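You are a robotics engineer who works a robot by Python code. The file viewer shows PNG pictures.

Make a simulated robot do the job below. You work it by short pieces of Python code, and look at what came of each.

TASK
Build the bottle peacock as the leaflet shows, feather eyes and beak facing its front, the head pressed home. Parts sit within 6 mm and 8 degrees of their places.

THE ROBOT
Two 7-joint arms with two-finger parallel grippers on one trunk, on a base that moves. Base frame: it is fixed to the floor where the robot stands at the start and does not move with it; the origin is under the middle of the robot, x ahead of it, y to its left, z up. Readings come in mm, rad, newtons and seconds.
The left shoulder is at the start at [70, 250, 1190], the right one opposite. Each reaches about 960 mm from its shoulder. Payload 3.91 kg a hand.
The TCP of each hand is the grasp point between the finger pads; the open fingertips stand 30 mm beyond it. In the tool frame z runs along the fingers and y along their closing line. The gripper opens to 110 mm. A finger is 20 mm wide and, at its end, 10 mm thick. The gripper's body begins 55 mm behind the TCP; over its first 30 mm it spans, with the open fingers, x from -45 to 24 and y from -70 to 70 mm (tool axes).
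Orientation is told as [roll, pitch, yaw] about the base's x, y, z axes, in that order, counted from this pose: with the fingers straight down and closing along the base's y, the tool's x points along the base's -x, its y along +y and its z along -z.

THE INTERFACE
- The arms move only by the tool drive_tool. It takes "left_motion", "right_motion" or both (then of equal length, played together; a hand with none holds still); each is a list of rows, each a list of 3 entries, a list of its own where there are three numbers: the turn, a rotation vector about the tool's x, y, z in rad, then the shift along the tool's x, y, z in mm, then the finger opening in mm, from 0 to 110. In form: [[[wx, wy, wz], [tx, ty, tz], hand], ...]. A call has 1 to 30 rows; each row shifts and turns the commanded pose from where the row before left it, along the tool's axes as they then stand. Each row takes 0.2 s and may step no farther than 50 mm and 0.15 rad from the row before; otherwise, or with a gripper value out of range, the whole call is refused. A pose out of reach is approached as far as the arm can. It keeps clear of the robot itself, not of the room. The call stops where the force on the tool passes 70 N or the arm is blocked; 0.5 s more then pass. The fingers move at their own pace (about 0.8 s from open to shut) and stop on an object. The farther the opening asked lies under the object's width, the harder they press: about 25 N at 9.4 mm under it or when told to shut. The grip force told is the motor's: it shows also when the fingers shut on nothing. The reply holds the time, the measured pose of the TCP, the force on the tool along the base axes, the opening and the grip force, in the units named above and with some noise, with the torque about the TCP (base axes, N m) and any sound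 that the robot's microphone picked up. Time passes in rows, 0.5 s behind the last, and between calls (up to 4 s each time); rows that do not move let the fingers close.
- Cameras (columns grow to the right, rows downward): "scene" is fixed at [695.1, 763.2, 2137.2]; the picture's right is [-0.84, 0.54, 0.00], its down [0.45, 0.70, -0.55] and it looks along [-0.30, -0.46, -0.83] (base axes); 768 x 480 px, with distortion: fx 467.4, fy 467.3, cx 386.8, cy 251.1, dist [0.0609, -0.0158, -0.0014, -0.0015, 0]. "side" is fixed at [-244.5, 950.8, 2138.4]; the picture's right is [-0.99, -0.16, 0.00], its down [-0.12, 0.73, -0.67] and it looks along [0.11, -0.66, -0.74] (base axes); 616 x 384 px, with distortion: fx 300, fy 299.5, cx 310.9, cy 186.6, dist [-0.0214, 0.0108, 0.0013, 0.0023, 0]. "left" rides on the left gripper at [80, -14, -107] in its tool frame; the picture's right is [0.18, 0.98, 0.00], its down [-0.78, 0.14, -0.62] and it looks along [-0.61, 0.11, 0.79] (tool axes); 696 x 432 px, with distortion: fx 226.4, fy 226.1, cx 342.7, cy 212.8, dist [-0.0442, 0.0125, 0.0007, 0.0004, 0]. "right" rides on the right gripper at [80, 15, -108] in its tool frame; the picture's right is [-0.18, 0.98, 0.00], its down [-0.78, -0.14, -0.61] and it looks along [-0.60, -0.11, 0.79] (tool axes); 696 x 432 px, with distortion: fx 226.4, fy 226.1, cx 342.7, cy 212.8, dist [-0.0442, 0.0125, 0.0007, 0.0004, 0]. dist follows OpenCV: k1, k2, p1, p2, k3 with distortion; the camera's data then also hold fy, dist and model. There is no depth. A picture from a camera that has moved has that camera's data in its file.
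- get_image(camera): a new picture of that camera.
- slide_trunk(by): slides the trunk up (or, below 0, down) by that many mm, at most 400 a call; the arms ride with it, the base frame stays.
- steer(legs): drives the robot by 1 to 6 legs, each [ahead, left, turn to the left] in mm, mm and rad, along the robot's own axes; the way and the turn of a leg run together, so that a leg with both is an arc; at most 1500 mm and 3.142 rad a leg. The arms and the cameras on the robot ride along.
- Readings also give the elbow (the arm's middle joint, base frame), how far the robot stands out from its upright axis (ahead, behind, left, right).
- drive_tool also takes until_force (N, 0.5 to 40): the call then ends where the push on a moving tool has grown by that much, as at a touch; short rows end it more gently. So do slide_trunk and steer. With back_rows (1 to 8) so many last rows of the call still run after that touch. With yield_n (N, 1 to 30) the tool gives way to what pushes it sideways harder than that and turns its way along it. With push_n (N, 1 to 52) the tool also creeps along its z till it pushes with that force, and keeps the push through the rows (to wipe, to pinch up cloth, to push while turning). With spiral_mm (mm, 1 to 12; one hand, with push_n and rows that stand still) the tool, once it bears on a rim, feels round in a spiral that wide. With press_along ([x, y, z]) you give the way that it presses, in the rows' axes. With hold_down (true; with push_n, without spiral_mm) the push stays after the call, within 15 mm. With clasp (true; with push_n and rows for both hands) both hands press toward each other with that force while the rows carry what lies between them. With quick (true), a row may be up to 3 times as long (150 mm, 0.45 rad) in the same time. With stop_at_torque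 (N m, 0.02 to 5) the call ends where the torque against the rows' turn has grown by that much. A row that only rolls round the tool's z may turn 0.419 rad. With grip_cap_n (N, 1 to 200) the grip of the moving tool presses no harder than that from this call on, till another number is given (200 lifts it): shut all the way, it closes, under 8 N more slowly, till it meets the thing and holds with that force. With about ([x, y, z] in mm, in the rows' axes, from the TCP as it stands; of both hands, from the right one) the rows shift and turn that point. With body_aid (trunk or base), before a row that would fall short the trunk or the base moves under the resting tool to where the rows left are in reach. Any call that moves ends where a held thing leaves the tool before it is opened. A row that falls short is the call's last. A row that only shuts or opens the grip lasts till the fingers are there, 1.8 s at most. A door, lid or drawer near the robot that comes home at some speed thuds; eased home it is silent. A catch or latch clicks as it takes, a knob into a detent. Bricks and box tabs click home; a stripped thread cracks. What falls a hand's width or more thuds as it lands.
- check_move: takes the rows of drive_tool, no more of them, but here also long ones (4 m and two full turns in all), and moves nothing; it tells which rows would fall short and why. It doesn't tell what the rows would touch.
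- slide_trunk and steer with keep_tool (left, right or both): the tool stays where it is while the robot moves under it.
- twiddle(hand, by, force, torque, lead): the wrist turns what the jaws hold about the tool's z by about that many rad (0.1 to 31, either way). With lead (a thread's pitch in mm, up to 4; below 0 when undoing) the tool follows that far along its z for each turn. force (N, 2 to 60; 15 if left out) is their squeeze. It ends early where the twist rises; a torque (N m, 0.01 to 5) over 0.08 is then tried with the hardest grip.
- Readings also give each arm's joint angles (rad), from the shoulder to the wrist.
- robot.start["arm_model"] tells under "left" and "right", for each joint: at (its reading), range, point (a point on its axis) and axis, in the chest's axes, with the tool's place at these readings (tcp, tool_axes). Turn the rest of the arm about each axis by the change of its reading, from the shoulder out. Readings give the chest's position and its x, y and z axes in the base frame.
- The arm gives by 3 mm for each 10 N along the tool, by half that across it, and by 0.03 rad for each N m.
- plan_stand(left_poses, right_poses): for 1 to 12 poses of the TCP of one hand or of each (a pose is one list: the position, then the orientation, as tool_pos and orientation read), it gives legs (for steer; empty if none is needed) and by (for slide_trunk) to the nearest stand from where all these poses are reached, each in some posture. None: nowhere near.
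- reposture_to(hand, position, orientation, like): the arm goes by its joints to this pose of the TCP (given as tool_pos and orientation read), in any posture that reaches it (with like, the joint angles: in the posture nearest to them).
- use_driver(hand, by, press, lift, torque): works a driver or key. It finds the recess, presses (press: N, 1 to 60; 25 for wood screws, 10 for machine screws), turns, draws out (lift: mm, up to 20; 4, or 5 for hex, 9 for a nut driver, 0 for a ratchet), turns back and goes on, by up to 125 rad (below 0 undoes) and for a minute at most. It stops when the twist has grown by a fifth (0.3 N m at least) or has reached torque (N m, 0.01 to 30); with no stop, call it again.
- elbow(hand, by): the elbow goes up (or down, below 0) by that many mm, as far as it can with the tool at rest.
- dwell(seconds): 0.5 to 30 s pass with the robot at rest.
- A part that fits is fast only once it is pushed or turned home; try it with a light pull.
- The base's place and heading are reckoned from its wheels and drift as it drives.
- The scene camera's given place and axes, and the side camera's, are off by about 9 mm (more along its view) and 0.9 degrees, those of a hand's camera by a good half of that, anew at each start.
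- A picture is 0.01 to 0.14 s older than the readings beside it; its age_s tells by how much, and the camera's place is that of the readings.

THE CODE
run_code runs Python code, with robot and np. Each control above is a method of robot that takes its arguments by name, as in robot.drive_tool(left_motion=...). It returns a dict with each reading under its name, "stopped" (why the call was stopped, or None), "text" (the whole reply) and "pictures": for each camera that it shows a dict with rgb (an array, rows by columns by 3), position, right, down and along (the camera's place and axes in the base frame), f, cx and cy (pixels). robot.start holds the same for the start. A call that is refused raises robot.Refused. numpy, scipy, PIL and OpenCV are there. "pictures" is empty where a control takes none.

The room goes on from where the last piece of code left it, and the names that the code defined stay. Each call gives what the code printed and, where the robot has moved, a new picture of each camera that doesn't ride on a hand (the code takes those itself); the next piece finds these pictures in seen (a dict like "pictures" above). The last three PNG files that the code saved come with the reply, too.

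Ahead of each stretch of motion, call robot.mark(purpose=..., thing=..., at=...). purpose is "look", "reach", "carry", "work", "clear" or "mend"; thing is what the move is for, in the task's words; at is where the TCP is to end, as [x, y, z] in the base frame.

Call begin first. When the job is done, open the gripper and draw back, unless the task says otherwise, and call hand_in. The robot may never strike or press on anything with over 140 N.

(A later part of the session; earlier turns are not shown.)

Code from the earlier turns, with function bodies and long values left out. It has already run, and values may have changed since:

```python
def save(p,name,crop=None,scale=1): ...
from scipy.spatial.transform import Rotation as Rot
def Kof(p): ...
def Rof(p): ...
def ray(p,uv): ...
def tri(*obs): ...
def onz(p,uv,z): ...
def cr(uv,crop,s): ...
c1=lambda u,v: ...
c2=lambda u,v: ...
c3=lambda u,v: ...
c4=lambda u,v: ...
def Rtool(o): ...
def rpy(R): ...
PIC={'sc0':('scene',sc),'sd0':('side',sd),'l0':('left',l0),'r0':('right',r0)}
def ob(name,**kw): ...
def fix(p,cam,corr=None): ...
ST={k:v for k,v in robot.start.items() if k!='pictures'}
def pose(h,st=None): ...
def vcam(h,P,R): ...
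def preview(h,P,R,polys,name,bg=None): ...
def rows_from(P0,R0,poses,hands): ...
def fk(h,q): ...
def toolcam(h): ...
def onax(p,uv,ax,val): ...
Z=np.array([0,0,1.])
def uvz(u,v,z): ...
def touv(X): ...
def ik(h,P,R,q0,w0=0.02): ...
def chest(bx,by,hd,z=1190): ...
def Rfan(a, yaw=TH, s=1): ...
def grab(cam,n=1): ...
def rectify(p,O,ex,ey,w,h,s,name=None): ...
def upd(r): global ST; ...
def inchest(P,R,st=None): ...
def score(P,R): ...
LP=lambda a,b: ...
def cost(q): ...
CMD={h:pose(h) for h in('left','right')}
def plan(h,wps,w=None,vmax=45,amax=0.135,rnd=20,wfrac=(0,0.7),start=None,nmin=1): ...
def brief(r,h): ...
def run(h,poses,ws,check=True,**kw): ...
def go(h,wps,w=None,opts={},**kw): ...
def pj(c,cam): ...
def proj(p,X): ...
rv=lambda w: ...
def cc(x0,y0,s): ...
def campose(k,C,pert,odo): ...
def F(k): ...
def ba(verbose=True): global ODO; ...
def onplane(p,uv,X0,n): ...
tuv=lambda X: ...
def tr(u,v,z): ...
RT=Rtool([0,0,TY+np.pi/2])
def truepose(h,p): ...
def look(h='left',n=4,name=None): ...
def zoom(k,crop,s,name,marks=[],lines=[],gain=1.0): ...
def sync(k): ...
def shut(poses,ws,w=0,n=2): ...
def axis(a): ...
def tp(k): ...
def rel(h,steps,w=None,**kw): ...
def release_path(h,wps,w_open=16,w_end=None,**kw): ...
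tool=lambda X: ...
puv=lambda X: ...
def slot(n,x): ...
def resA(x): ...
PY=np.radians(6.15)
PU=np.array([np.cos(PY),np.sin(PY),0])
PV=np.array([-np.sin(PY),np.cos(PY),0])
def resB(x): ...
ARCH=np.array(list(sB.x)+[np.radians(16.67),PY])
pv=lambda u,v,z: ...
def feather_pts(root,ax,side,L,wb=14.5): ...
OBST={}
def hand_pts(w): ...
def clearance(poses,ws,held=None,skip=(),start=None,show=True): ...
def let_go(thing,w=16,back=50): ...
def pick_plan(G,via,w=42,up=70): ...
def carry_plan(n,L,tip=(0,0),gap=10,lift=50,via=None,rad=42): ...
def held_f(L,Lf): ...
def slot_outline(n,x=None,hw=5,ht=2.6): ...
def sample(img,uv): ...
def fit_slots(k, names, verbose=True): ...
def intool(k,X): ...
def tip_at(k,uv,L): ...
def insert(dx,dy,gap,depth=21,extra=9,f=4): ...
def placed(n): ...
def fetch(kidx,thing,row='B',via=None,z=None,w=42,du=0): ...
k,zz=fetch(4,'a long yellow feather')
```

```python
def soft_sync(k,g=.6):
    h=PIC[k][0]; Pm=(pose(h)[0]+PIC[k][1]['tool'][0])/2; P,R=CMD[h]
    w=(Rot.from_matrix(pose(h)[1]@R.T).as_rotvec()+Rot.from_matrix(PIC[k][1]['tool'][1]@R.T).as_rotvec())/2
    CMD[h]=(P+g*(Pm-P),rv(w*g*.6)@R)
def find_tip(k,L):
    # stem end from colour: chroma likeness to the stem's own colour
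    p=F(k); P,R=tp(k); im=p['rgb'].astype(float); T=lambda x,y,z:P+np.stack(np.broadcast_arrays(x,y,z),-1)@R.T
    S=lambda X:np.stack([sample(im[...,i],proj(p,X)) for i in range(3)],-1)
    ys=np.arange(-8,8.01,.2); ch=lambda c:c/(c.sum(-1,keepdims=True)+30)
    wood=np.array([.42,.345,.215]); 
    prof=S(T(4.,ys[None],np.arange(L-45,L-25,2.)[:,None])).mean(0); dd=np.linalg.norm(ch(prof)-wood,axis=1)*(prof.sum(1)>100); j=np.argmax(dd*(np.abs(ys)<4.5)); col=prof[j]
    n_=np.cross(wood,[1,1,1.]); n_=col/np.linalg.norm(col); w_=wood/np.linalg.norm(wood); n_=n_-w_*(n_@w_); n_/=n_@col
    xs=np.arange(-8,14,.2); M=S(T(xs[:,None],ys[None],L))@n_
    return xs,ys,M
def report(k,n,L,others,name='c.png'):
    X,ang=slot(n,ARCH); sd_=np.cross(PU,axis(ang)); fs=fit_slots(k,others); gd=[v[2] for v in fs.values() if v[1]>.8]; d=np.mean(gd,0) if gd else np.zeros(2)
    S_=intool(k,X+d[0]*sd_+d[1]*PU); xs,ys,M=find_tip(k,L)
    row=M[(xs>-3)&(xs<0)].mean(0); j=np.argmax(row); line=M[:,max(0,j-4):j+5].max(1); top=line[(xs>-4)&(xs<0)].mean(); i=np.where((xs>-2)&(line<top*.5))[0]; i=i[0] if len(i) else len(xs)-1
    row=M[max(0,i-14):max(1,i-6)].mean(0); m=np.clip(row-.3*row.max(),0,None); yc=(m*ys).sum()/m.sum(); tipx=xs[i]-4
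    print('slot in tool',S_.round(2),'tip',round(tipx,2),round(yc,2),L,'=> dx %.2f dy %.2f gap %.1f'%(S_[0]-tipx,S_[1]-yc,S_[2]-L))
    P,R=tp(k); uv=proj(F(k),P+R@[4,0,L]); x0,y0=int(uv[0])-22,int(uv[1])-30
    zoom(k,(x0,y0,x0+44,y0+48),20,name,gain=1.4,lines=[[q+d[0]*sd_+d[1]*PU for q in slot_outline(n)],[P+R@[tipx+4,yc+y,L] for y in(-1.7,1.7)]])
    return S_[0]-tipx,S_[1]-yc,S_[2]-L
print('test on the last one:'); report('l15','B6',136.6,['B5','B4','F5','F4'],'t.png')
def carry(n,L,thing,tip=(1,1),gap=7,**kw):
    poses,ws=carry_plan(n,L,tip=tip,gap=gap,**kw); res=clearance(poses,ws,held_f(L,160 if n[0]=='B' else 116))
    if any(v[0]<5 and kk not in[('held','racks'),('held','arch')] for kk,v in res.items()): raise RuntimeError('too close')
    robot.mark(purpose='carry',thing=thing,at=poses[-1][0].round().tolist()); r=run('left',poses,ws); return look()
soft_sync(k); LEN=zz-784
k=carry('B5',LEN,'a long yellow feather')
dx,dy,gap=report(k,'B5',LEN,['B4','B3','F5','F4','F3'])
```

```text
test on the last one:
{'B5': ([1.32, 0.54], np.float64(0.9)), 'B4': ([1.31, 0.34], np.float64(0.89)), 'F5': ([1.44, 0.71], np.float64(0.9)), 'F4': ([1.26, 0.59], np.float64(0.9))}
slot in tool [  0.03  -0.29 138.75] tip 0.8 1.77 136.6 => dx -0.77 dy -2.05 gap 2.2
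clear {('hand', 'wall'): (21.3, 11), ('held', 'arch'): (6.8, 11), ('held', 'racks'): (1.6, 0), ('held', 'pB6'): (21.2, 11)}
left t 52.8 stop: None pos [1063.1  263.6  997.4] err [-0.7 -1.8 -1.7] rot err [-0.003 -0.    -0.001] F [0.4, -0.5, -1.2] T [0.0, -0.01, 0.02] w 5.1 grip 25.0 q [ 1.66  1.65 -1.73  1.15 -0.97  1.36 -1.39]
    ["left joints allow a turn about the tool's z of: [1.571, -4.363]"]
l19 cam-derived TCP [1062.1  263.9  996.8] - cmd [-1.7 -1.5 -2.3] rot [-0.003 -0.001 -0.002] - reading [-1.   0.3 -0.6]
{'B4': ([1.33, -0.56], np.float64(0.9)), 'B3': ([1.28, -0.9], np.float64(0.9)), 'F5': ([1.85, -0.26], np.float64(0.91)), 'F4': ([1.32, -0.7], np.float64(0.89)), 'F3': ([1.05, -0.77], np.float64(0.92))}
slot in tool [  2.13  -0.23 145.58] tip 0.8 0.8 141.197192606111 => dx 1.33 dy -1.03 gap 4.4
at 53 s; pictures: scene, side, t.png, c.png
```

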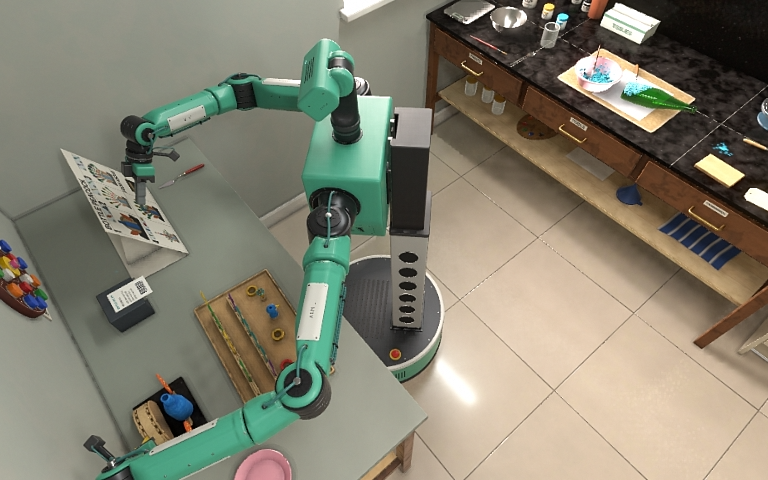

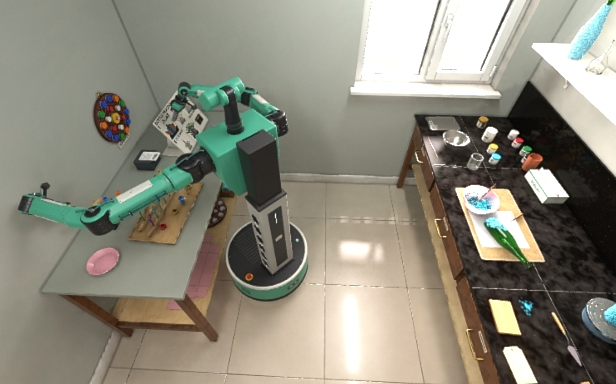

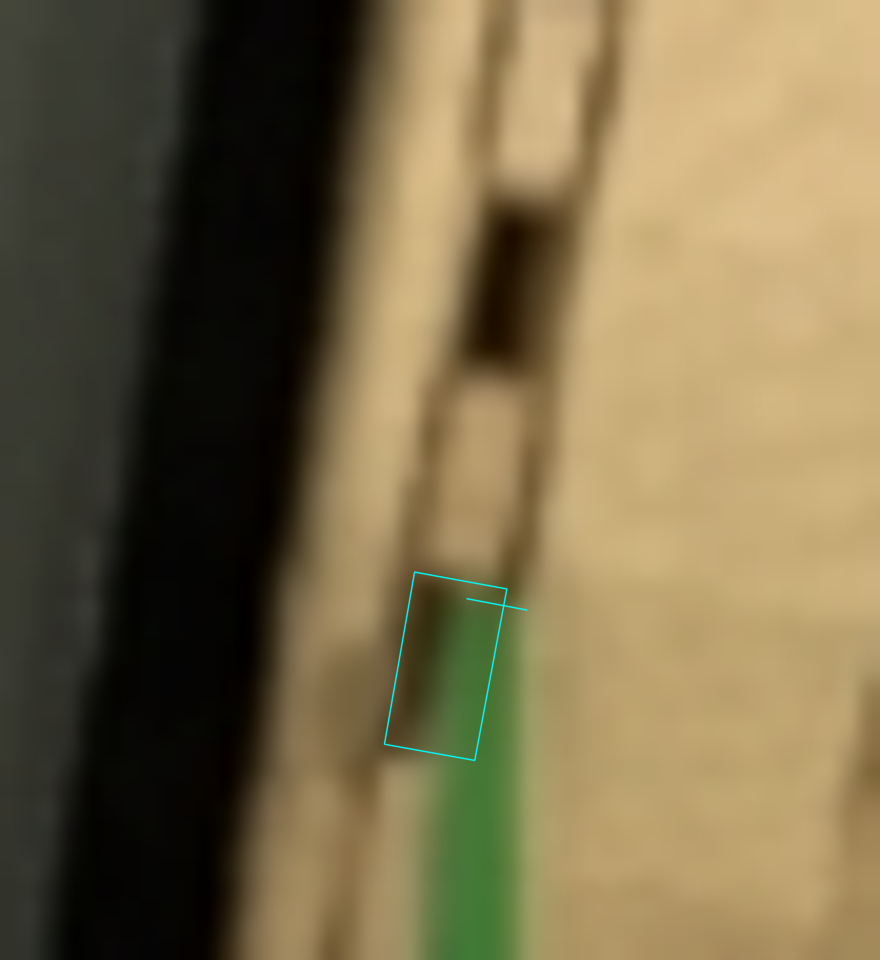

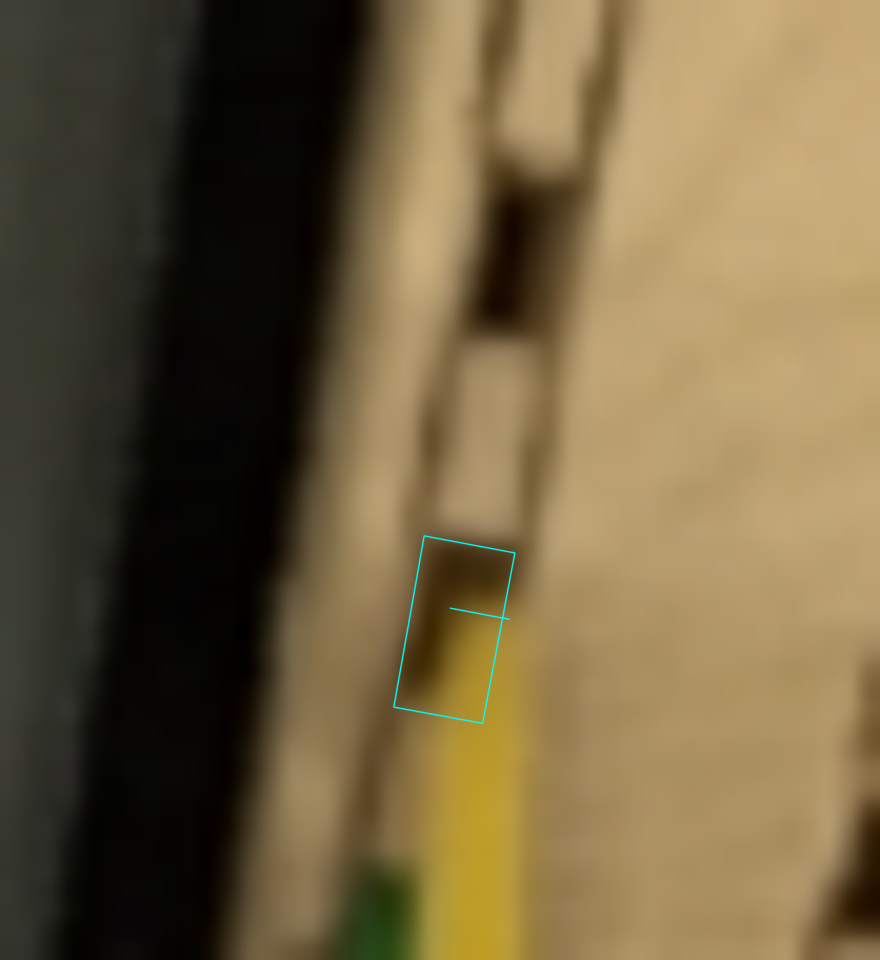

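```python
soft_sync(k)
r,k=insert(1.1,-1.2,4.4,depth=28,extra=9)
zoom(k,(300,90,400,200),9,'c.png',gain=1.4)
```

```text
left t 56.0 stop: stopped in row 14 (left hand): the force on the tool changed by as much as was asked; the commanded pose now lies on the row's line, as far along as the tool got pos [1066.   245.9  971.3] err [-0.8  4.9  7.4] rot err [-0.     0.002 -0.002] F [1.0, 0.5, 0.4] T [0.08, -0.01, -0.01] w 5.1 grip 24.4 q [ 1.61  1.63 -1.76  1.16 -0.93  1.28 -1.4 ]
    ["left joints allow a turn about the tool's z of: [1.571, -4.363]", "stopped in row 14 (left hand): the force on the tool changed by as much as was asked; the commanded pose now lies on the row's line, as far along as the tool got"]
l20 cam-derived TCP [1066.6  247.5  971.9] - cmd [0.6 1.6 0.6] rot [ 0.001 -0.001  0.001] - reading [0.6 1.6 0.6]
went [ 0.5 -1.3 31.8] depth past gap 27.4
at 56 s; pictures: scene, side, c.png
```

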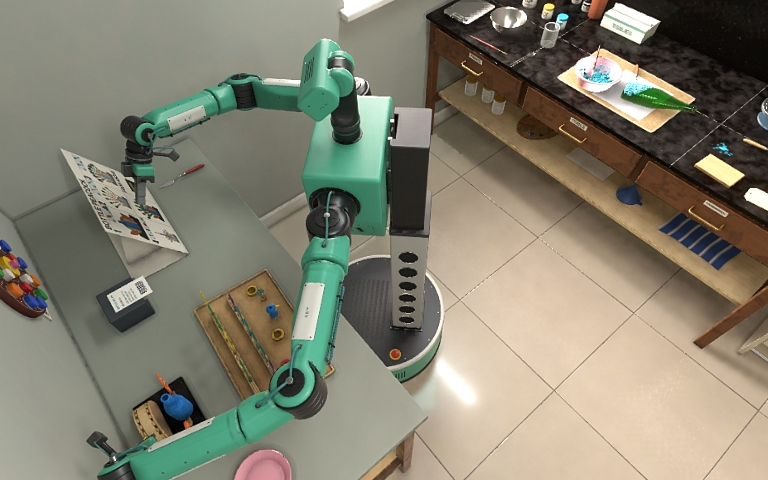

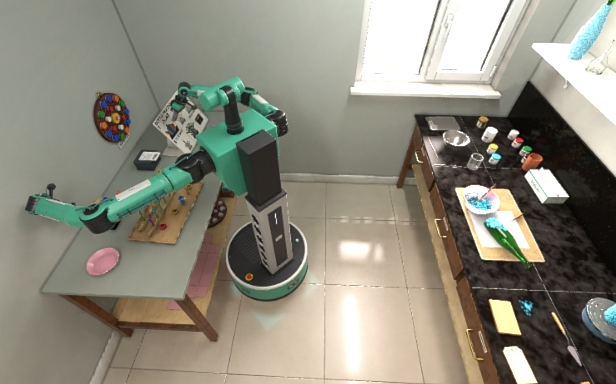

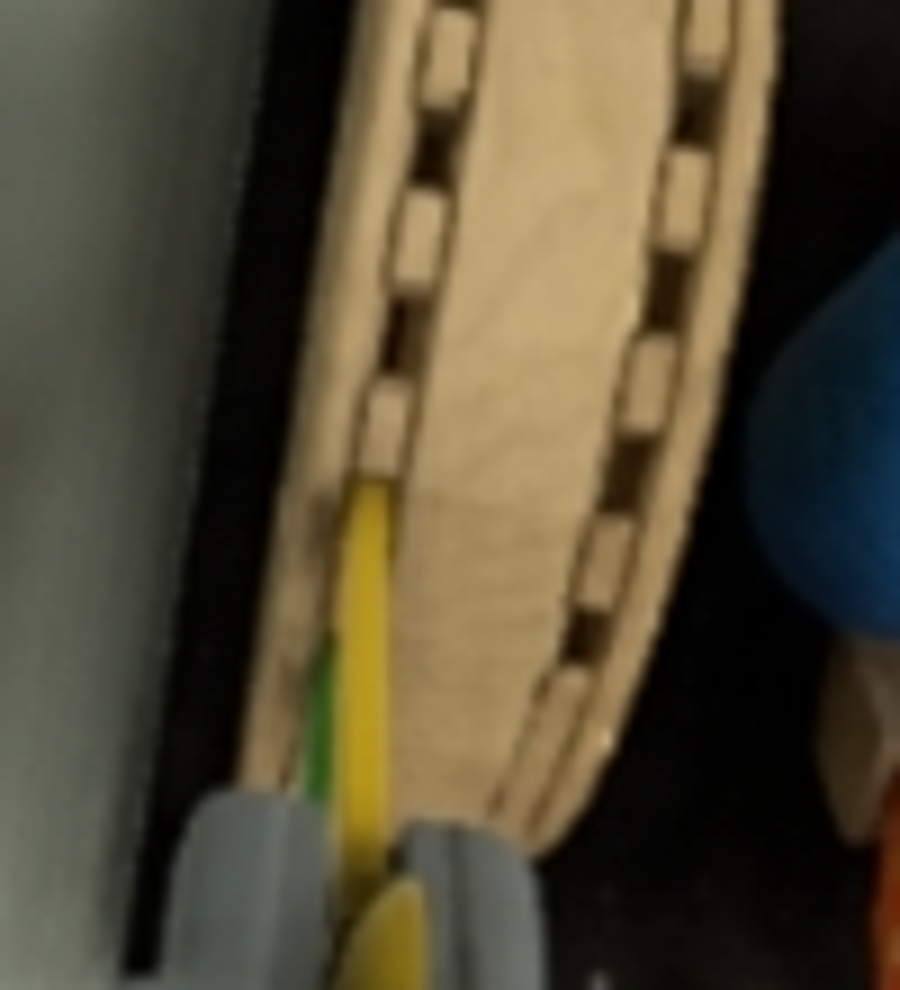

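```python
r=let_go('a long yellow feather',w=18,back=60); placed('B5')
k=look(); soft_sync(k); zoom(k,(280,90,420,230),6,'a.png',gain=1.4)
k,zz=fetch(5,'a long green feather'); zoom(k,(0,0,696,432),2,'l.png',gain=1.3)
assert 4<ST['left_width']<6.5
soft_sync(k); LEN=zz-784
k=carry('B4',LEN,'a long green feather')
dx,dy,gap=report(k,'B4',LEN,['B3','B2','F4','F3','F2'])
```

```text
left t 58.0 stop: None pos [1065.3  279.8 1020.5] err [ 2.6  0.7 -1.5] rot err [0.001 0.001 0.002] F [0.4, 0.5, -0.6] T [0.01, -0.01, -0.01] w 17.7 grip 0.1 q [ 1.65  1.66 -1.66  1.11 -1.    1.44 -1.38]
    ["left joints allow a turn about the tool's z of: [1.571, -4.363]"]
l21 cam-derived TCP [1064.   280.  1020.6] - cmd [ 1.3  0.9 -1.4] rot [-0.     0.002  0.001] - reading [-1.3  0.2  0.1]
clear {('hand', 'pB5'): (16.8, 0)}
left t 61.6 stop: None pos [802.  158.6 924.9] err [-1.2 -1.4  0.9] rot err [-0.001  0.002  0.003] F [-0.7, 0.1, -0.6] T [0.02, 0.03, 0.02] w 5.0 grip 24.9 q [ 1.44  1.9  -1.7   2.24 -1.7   1.34 -0.5 ]
    ["left joints allow a turn about the tool's z of: [2.443, -3.491]"]
l22 cam-derived TCP [803.  158.5 924.8] - cmd [-0.3 -1.6  0.8] rot [-0.002 -0.     0.003] - reading [ 1.  -0.1 -0.1]
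grasp z 924.8526072965504
clear {('hand', 'wall'): (21.5, 10), ('held', 'arch'): (6.8, 10), ('held', 'racks'): (0.8, 0), ('held', 'pB5'): (21.2, 10)}
left t 64.2 stop: None pos [1071.2  207.1 1025.8] err [ 1.3 -1.3  0. ] rot err [ 0.001 -0.003 -0.003] F [-0.1, 0.0, -1.0] T [0.0, 0.01, -0.01] w 5.0 grip 24.4 q [ 1.44  1.56 -1.38  1.28 -1.34  1.49 -1.08]
    ["left joints allow a turn about the tool's z of: [1.92, -4.014]"]
l23 cam-derived TCP [1070.6  208.8 1026. ] - cmd [0.7 0.4 0.3] rot [ 0.001 -0.002 -0.003] - reading [-0.6  1.7  0.2]
{'B3': ([0.37, -0.08], np.float64(0.91)), 'B2': ([0.75, -0.22], np.float64(0.86)), 'F4': ([0.69, 0.28], np.float64(0.91)), 'F3': ([0.59, -0.09], np.float64(0.91)), 'F2': ([0.5, -0.32], np.float64(0.9))}
slot in tool [  1.88   2.   148.22] tip -3.6 1.35 140.85260729655045 => dx 5.48 dy 0.65 gap 7.4
at 64 s; pictures: scene, side, a.png, l.png, c.png
```

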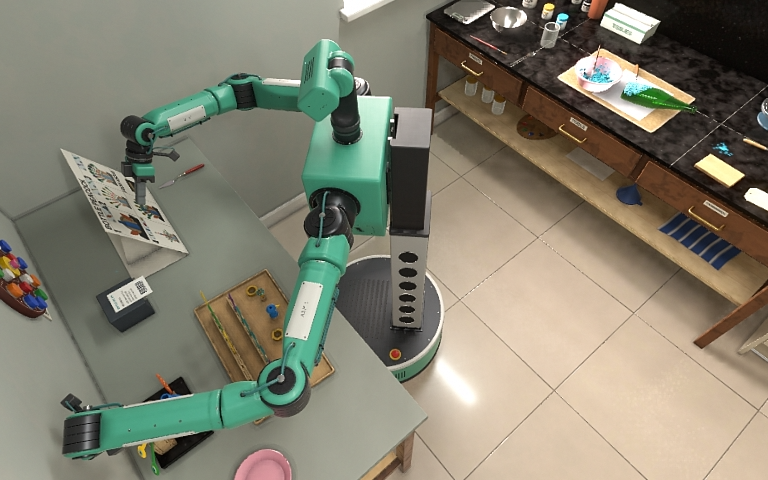

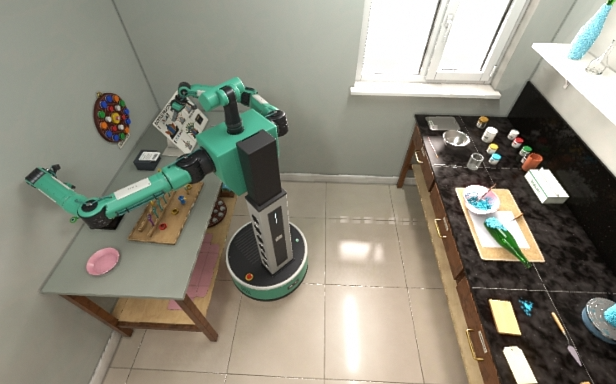

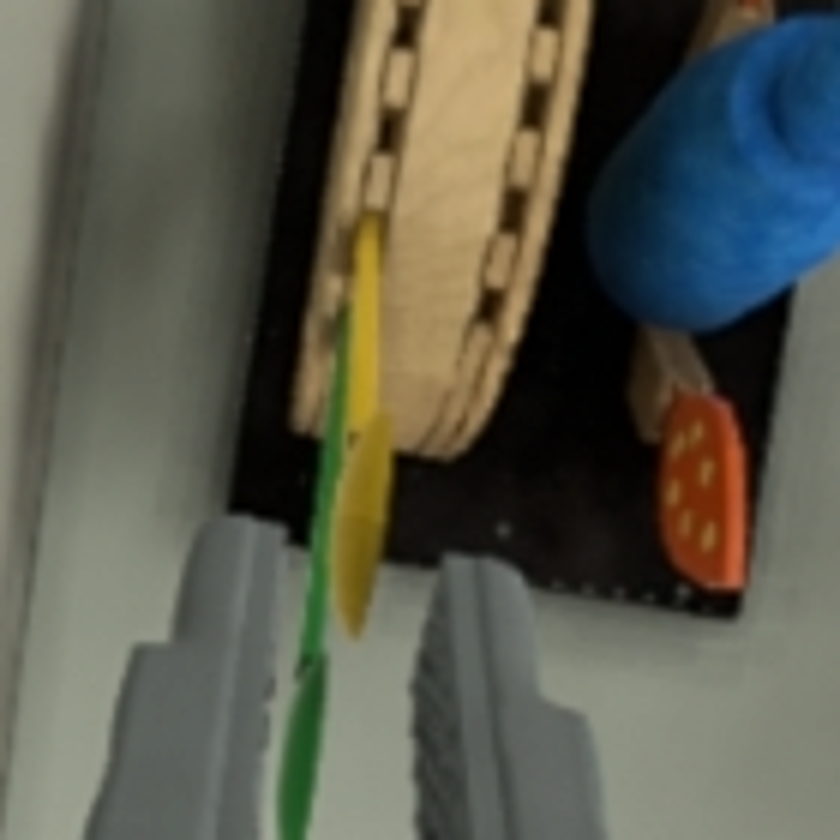

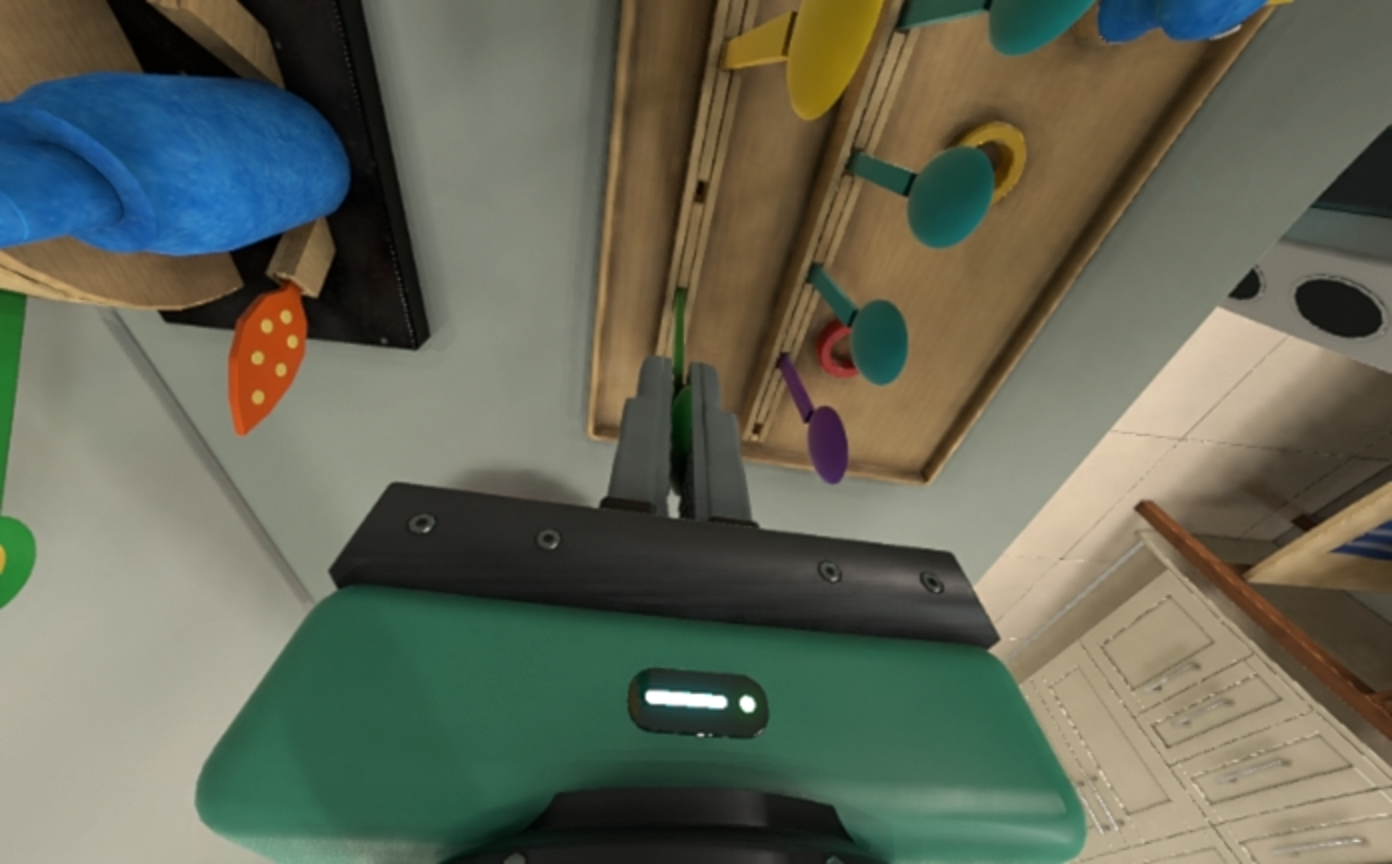

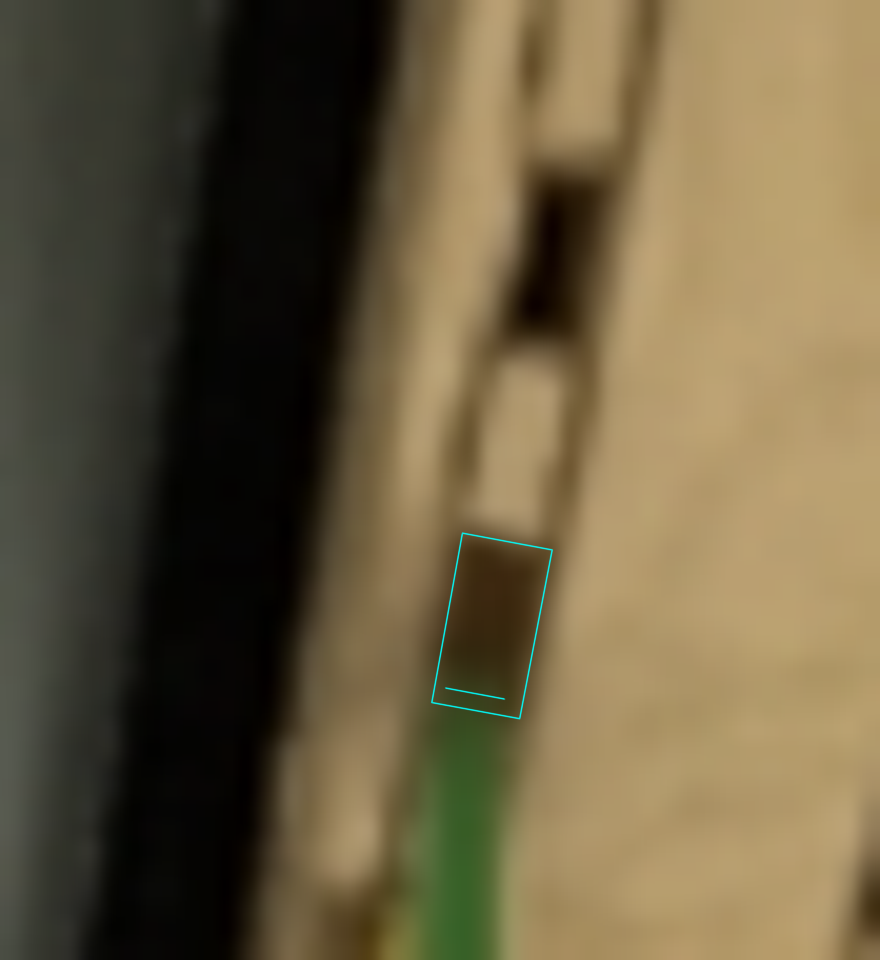

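```python
soft_sync(k)
r=rel('left',[(3.2,.4,2.2),(2.0,.25,2.2)]); k=look()
dx,dy,gap=report(k,'B4',LEN,['B3','B2','F4','F3','F2'])
```

```text
left t 64.9 stop: None pos [1070.6  201.2 1022.4] err [ 0.1 -0.7 -0.7] rot err [ 0.001 -0.002 -0.002] F [-0.1, 0.6, 0.9] T [0.03, 0.0, -0.01] w 5.0 grip 24.8 q [ 1.44  1.55 -1.38  1.29 -1.34  1.48 -1.07]
    ["left joints allow a turn about the tool's z of: [1.92, -4.014]"]
l24 cam-derived TCP [1071.4  202.  1020.7] - cmd [ 0.9  0.2 -2.4] rot [-0.001 -0.001 -0.002] - reading [ 0.8  0.8 -1.7]
{'B3': ([0.94, 0.86], np.float64(0.9)), 'B2': ([1.36, 0.64], np.float64(0.86)), 'F4': ([1.15, 1.21], np.float64(0.9)), 'F3': ([1.05, 0.94], np.float64(0.9)), 'F2': ([0.94, 0.77], np.float64(0.88))}
slot in tool [ -2.82   1.   141.13] tip -3.0 1.36 140.85260729655045 => dx 0.18 dy -0.36 gap 0.3
at 65 s; pictures: scene, side, c.png
```

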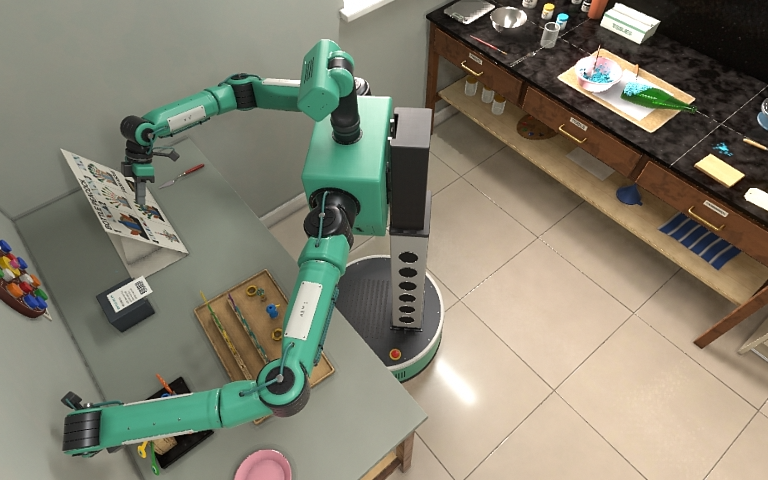

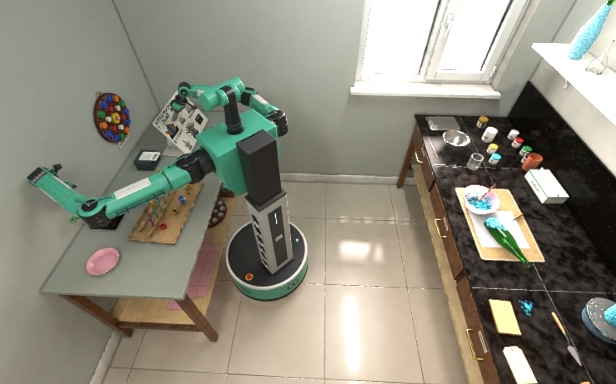

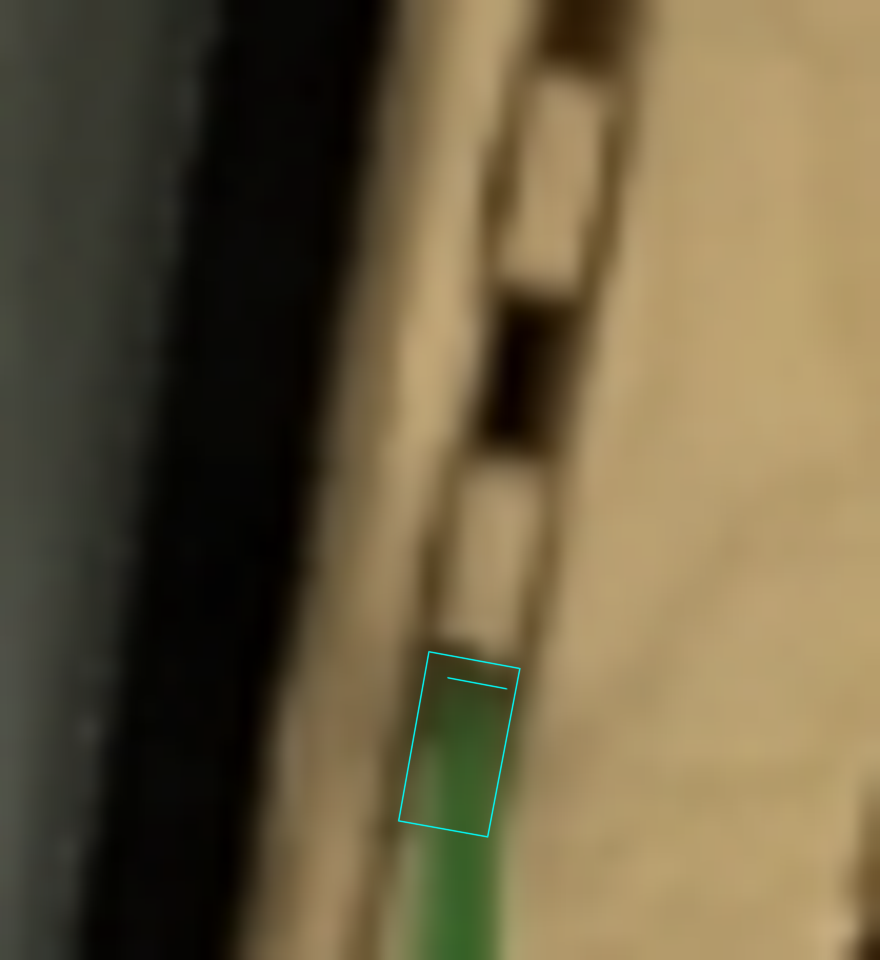

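```python
r,k=insert(0,-.2,2.2,depth=28,extra=9)
zoom(k,(300,90,400,200),7,'c.png',gain=1.4)
def tip_radius(k,L):
    P=(pose('left')[0]+PIC[k][1]['tool'][0])/2; T=P+CMD['left'][1][:,2]*L; return np.hypot(T@PV-ARCH[2],T[2]-ARCH[3])
print('tip radius',tip_radius(k,LEN))
```

```text
left t 67.8 stop: stopped in row 12 (left hand): the force on the tool changed by as much as was asked; the commanded pose now lies on the row's line, as far along as the tool got pos [1071.8  192.8  994.4] err [-0.1  2.1  8.8] rot err [ 0.002 -0.001 -0.001] F [-0.3, 0.4, 0.0] T [0.04, -0.02, 0.06] w 5.0 grip 24.6 q [ 1.39  1.54 -1.4   1.3  -1.32  1.41 -1.07]
    ["left joints allow a turn about the tool's z of: [1.92, -4.014]", "stopped in row 12 (left hand): the force on the tool changed by as much as was asked; the commanded pose now lies on the row's line, as far along as the tool got"]
l25 cam-derived TCP [1071.3  194.3  996.1] - cmd [-0.5  1.5  1.7] rot [-0.    -0.001 -0.   ] - reading [-0.5  1.5  1.7]
went [ 0.1 -0.1 29.1] depth past gap 26.9
tip radius 43.788641155445205
at 68 s; pictures: scene, side, c.png
```

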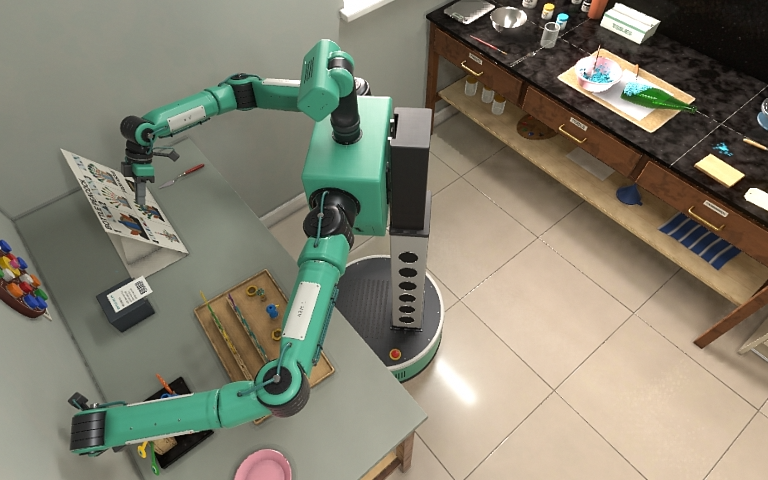

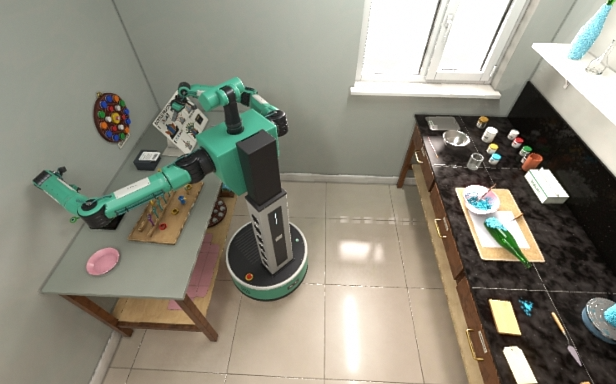

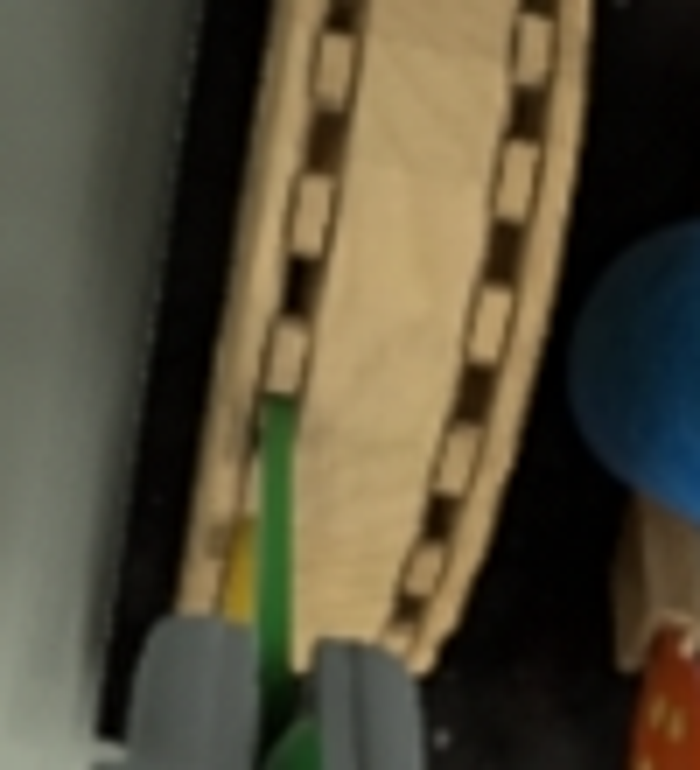

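```python
def carry_plan(n,L,tip=(0,0),gap=10,lift=50,via=None,rad=42,lean=0):
    X,ang=slot(n,ARCH); Rw=Rfan(ang,PY)@rv([-lean,0,0]); off=np.array([tip[0],tip[1],L])
    at=lambda T,R:(T-R@off,R)
    P0=CMD['left'][0]; T0=P0+RT@off
    T2=X+axis(ang)*rad
    mid=T2-PU*(85 if n[0]=='B' else 60); mid[2]=max(mid[2],952 if abs(ang)<.7 else 925)
    m0=(T0+mid)/2; m0[2]=mid[2]-35
    wps=[(P0+Z*lift,RT)]+(via if via is not None else [at(m0,Rfan(ang*.4,PY)),at(mid,Rfan(ang*.85,PY))])+[at(T2,Rw),at(X+axis(ang)*gap,Rw)]
    return plan('left',wps,rnd=22)
def tip_from_rack(k,zz,row,kidx):
    # where the stem's end hangs in the tool, from where the stem enters the rack in the grasp picture
    xs,ys,M=find_tip(k,zz-804); row_=M[(xs>-3)&(xs<0)].mean(0); j=np.argmax(row_); line=M[:,max(0,j-4):j+5].max(1); top=line[(xs>-6)&(xs<-2)].mean(); i=np.where((xs>-3)&(line<top*.5))[0]
    return float(np.clip(xs[i[0]]-5,-5,5)) if len(i) else 0.
print([tip_from_rack(k_,z_,'B',0) for k_,z_ in(('l13',920.6),('l18',925.2),('l22',924.9))],'were 1.0 0.8 -3.2')
r=let_go('a long green feather',w=18,back=60); placed('B4')
k=look(); soft_sync(k); zoom(k,(280,90,420,260),5,'a.png',gain=1.4)
k,zz=fetch(3,'a long yellow feather'); zoom(k,(0,0,696,432),1.5,'l.png',gain=1.3)
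assert 4<ST['left_width']<6.5
soft_sync(k); LEN=zz-784; tx=tip_from_rack(k,zz,'B',3); print('tx',tx)
k=carry('B3',LEN,'a long yellow feather',tip=(tx,1.2),lean=.022)
dx,dy,gap=report(k,'B3',LEN,['B2','B1','F3','F2','F1'])
```

```text
[-0.3999999999999879, 1.2000000000000135, -3.3999999999999915] were 1.0 0.8 -3.2
left t 69.7 stop: None pos [1069.5  211.6 1053.5] err [-0.2  0.9  0.8] rot err [ 0.002 -0.003 -0.002] F [0.0, 0.1, -0.5] T [0.0, 0.01, -0.01] w 18.0 grip 0.1 q [ 1.45  1.56 -1.31  1.27 -1.36  1.56 -1.07]
    ["left joints allow a turn about the tool's z of: [1.92, -4.014]"]
l26 cam-derived TCP [1068.9  212.2 1054. ] - cmd [-0.9  1.5  1.3] rot [ 0.001  0.    -0.002] - reading [-0.6  0.6  0.5]
clear {('hand', 'pB4'): (17.5, 0)}
left t 73.3 stop: None pos [807.9  55.3 924.3] err [-0.6 -0.7  0.3] rot err [-0.001  0.002  0.003] F [0.2, 1.1, 0.7] T [0.0, 0.0, -0.02] w 5.0 grip 25.3 q [ 1.17  1.62 -1.4   2.25 -1.7   1.37 -0.21]
    ["left joints allow a turn about the tool's z of: [2.793, -3.142]"]
l27 cam-derived TCP [806.5  54.8 924.3] - cmd [-2.  -1.2  0.3] rot [-0.001  0.002  0.007] - reading [-1.4 -0.5  0. ]
grasp z 924.3173215394629
tx -2.1999999999999904
clear {('hand', 'wall'): (16.3, 10), ('held', 'bottle'): (18.0, 7), ('held', 'arch'): (6.8, 10), ('held', 'racks'): (0.8, 0)}
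left t 76.0 stop: None pos [1079.1  142.7 1033.9] err [-1.1 -0.8 -0.7] rot err [ 0.002 -0.001  0.002] F [-0.4, -0.1, -0.8] T [0.04, 0.02, -0.01] w 5.0 grip 25.0 q [ 1.39  1.36 -1.24  1.29 -1.64  1.72 -0.88]
    ["left joints allow a turn about the tool's z of: [2.094, -3.84]"]
l28 cam-derived TCP [1079.2  143.3 1033.7] - cmd [-1.  -0.2 -0.9] rot [-0.001 -0.    -0.   ] - reading [ 0.1  0.6 -0.2]
{'B2': ([0.37, -0.45], np.float64(0.86)), 'B1': ([0.52, -0.59], np.float64(0.86)), 'F3': ([0.54, -0.01], np.float64(0.9)), 'F2': ([0.54, -0.48], np.float64(0.89)), 'F1': ([0.41, -0.64], np.float64(0.87))}
slot in tool [ -1.86   0.52 146.4 ] tip -1.2 0.4 140.3173215394629 => dx -0.66 dy 0.12 gap 6.1
at 76 s; pictures: scene, side, a.png, l.png, c.png
```

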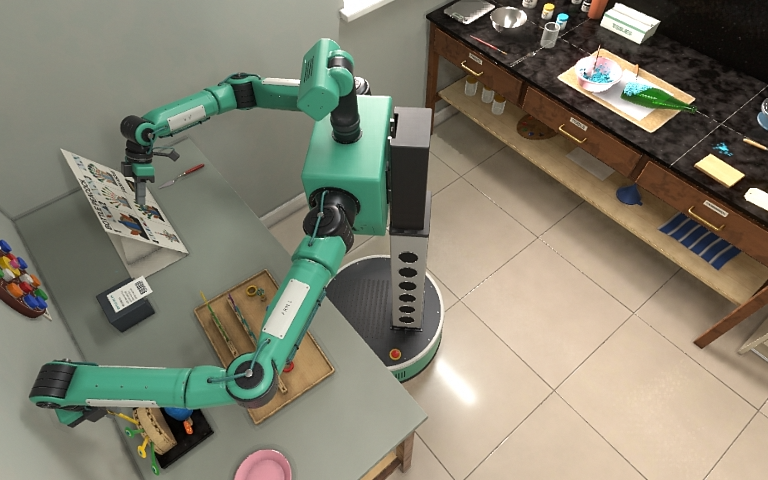

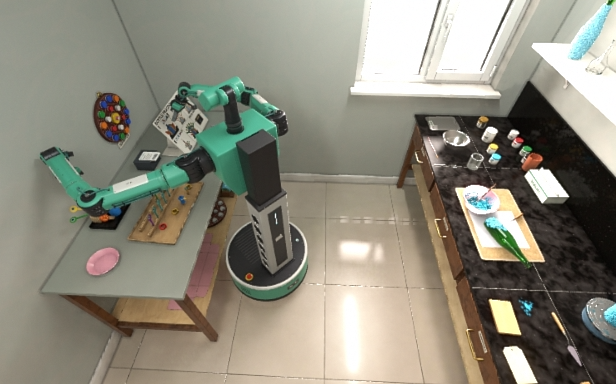

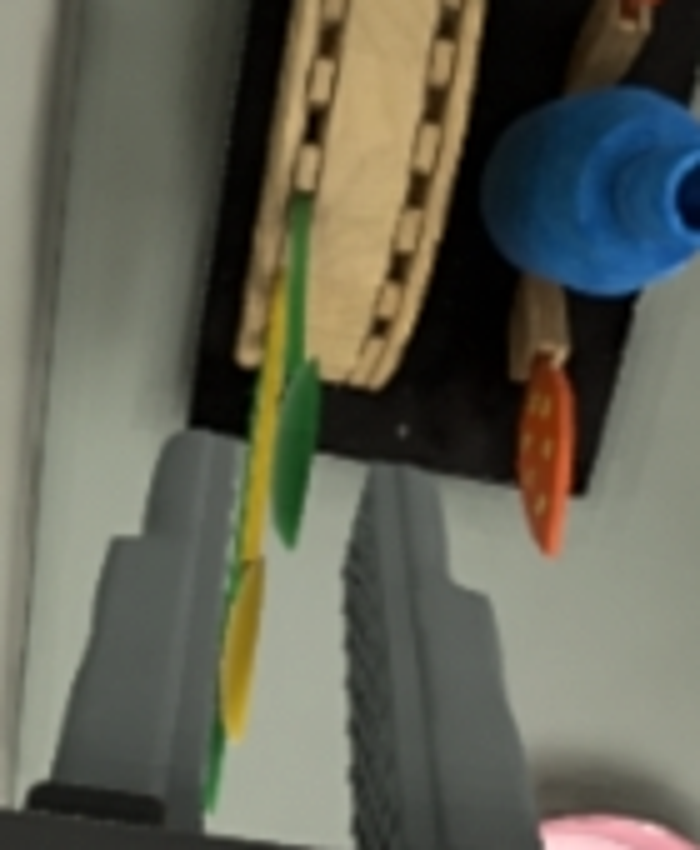

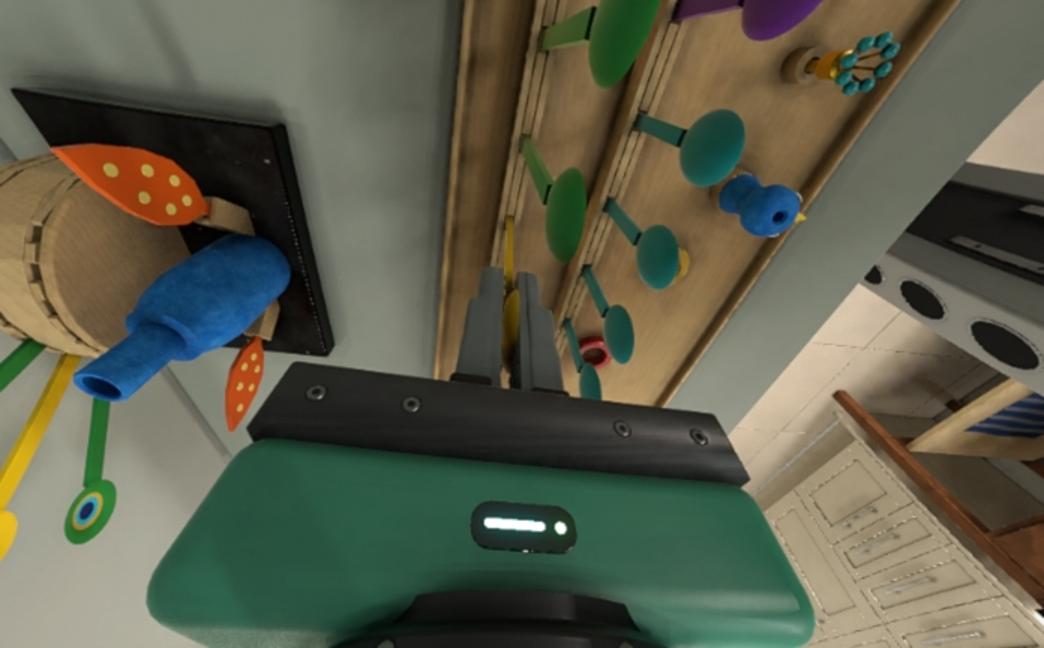

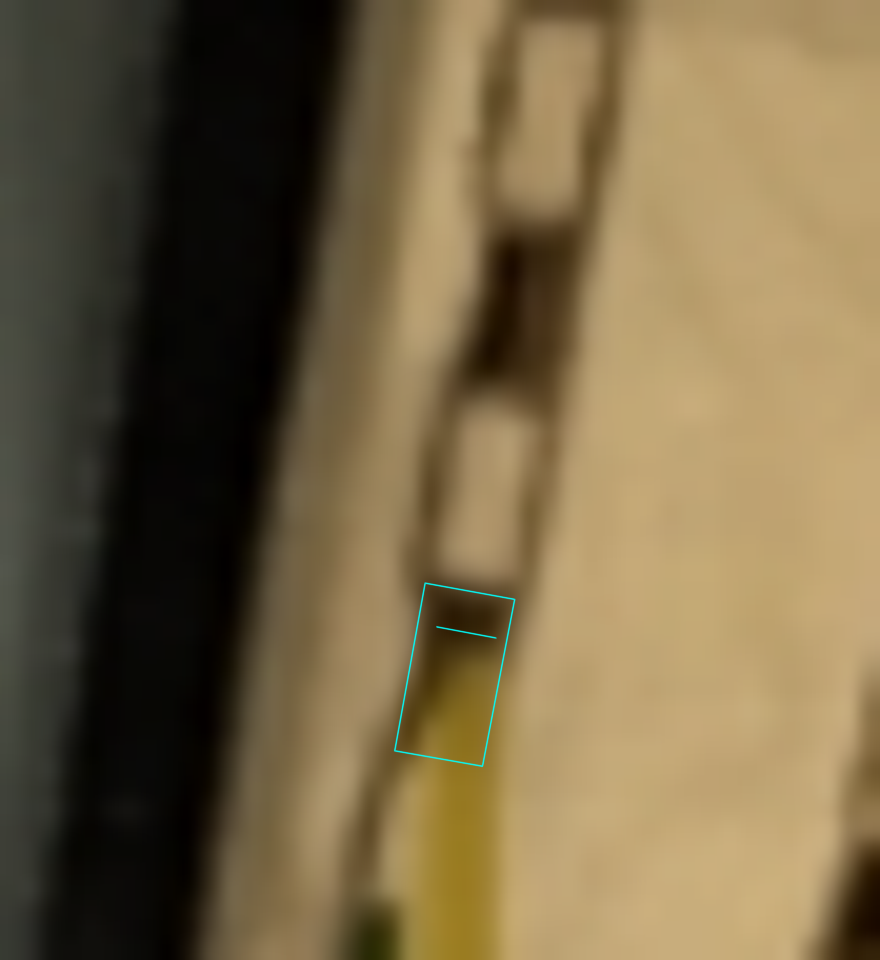

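```python
soft_sync(k)
r,k=insert(.3,-.2,6.3,depth=27,extra=9); print('tip radius',tip_radius(k,LEN))
zoom(k,(300,90,400,200),7,'c.png',gain=1.4)
```

```text
left t 79.1 stop: stopped in row 13 (left hand): the force on the tool changed by as much as was asked; the commanded pose now lies on the row's line, as far along as the tool got pos [1080.4  141.3 1000.3] err [ 1.5 -1.5  8.5] rot err [-0.001  0.     0.001] F [0.4, -0.3, 1.1] T [0.03, 0.07, 0.0] w 5.0 grip 24.7 q [ 1.33  1.37 -1.26  1.29 -1.63  1.65 -0.88]
    ["left joints allow a turn about the tool's z of: [2.094, -3.84]", "stopped in row 13 (left hand): the force on the tool changed by as much as was asked; the commanded pose now lies on the row's line, as far along as the tool got"]
l29 cam-derived TCP [1079.6  143.2 1001.5] - cmd [-0.8  1.9  1.2] rot [ 0.     0.    -0.001] - reading [-0.8  1.9  1.2]
went [ 1.  -1.  33.2] depth past gap 26.9
tip radius 43.46947725239329
at 79 s; pictures: scene, side, c.png
```

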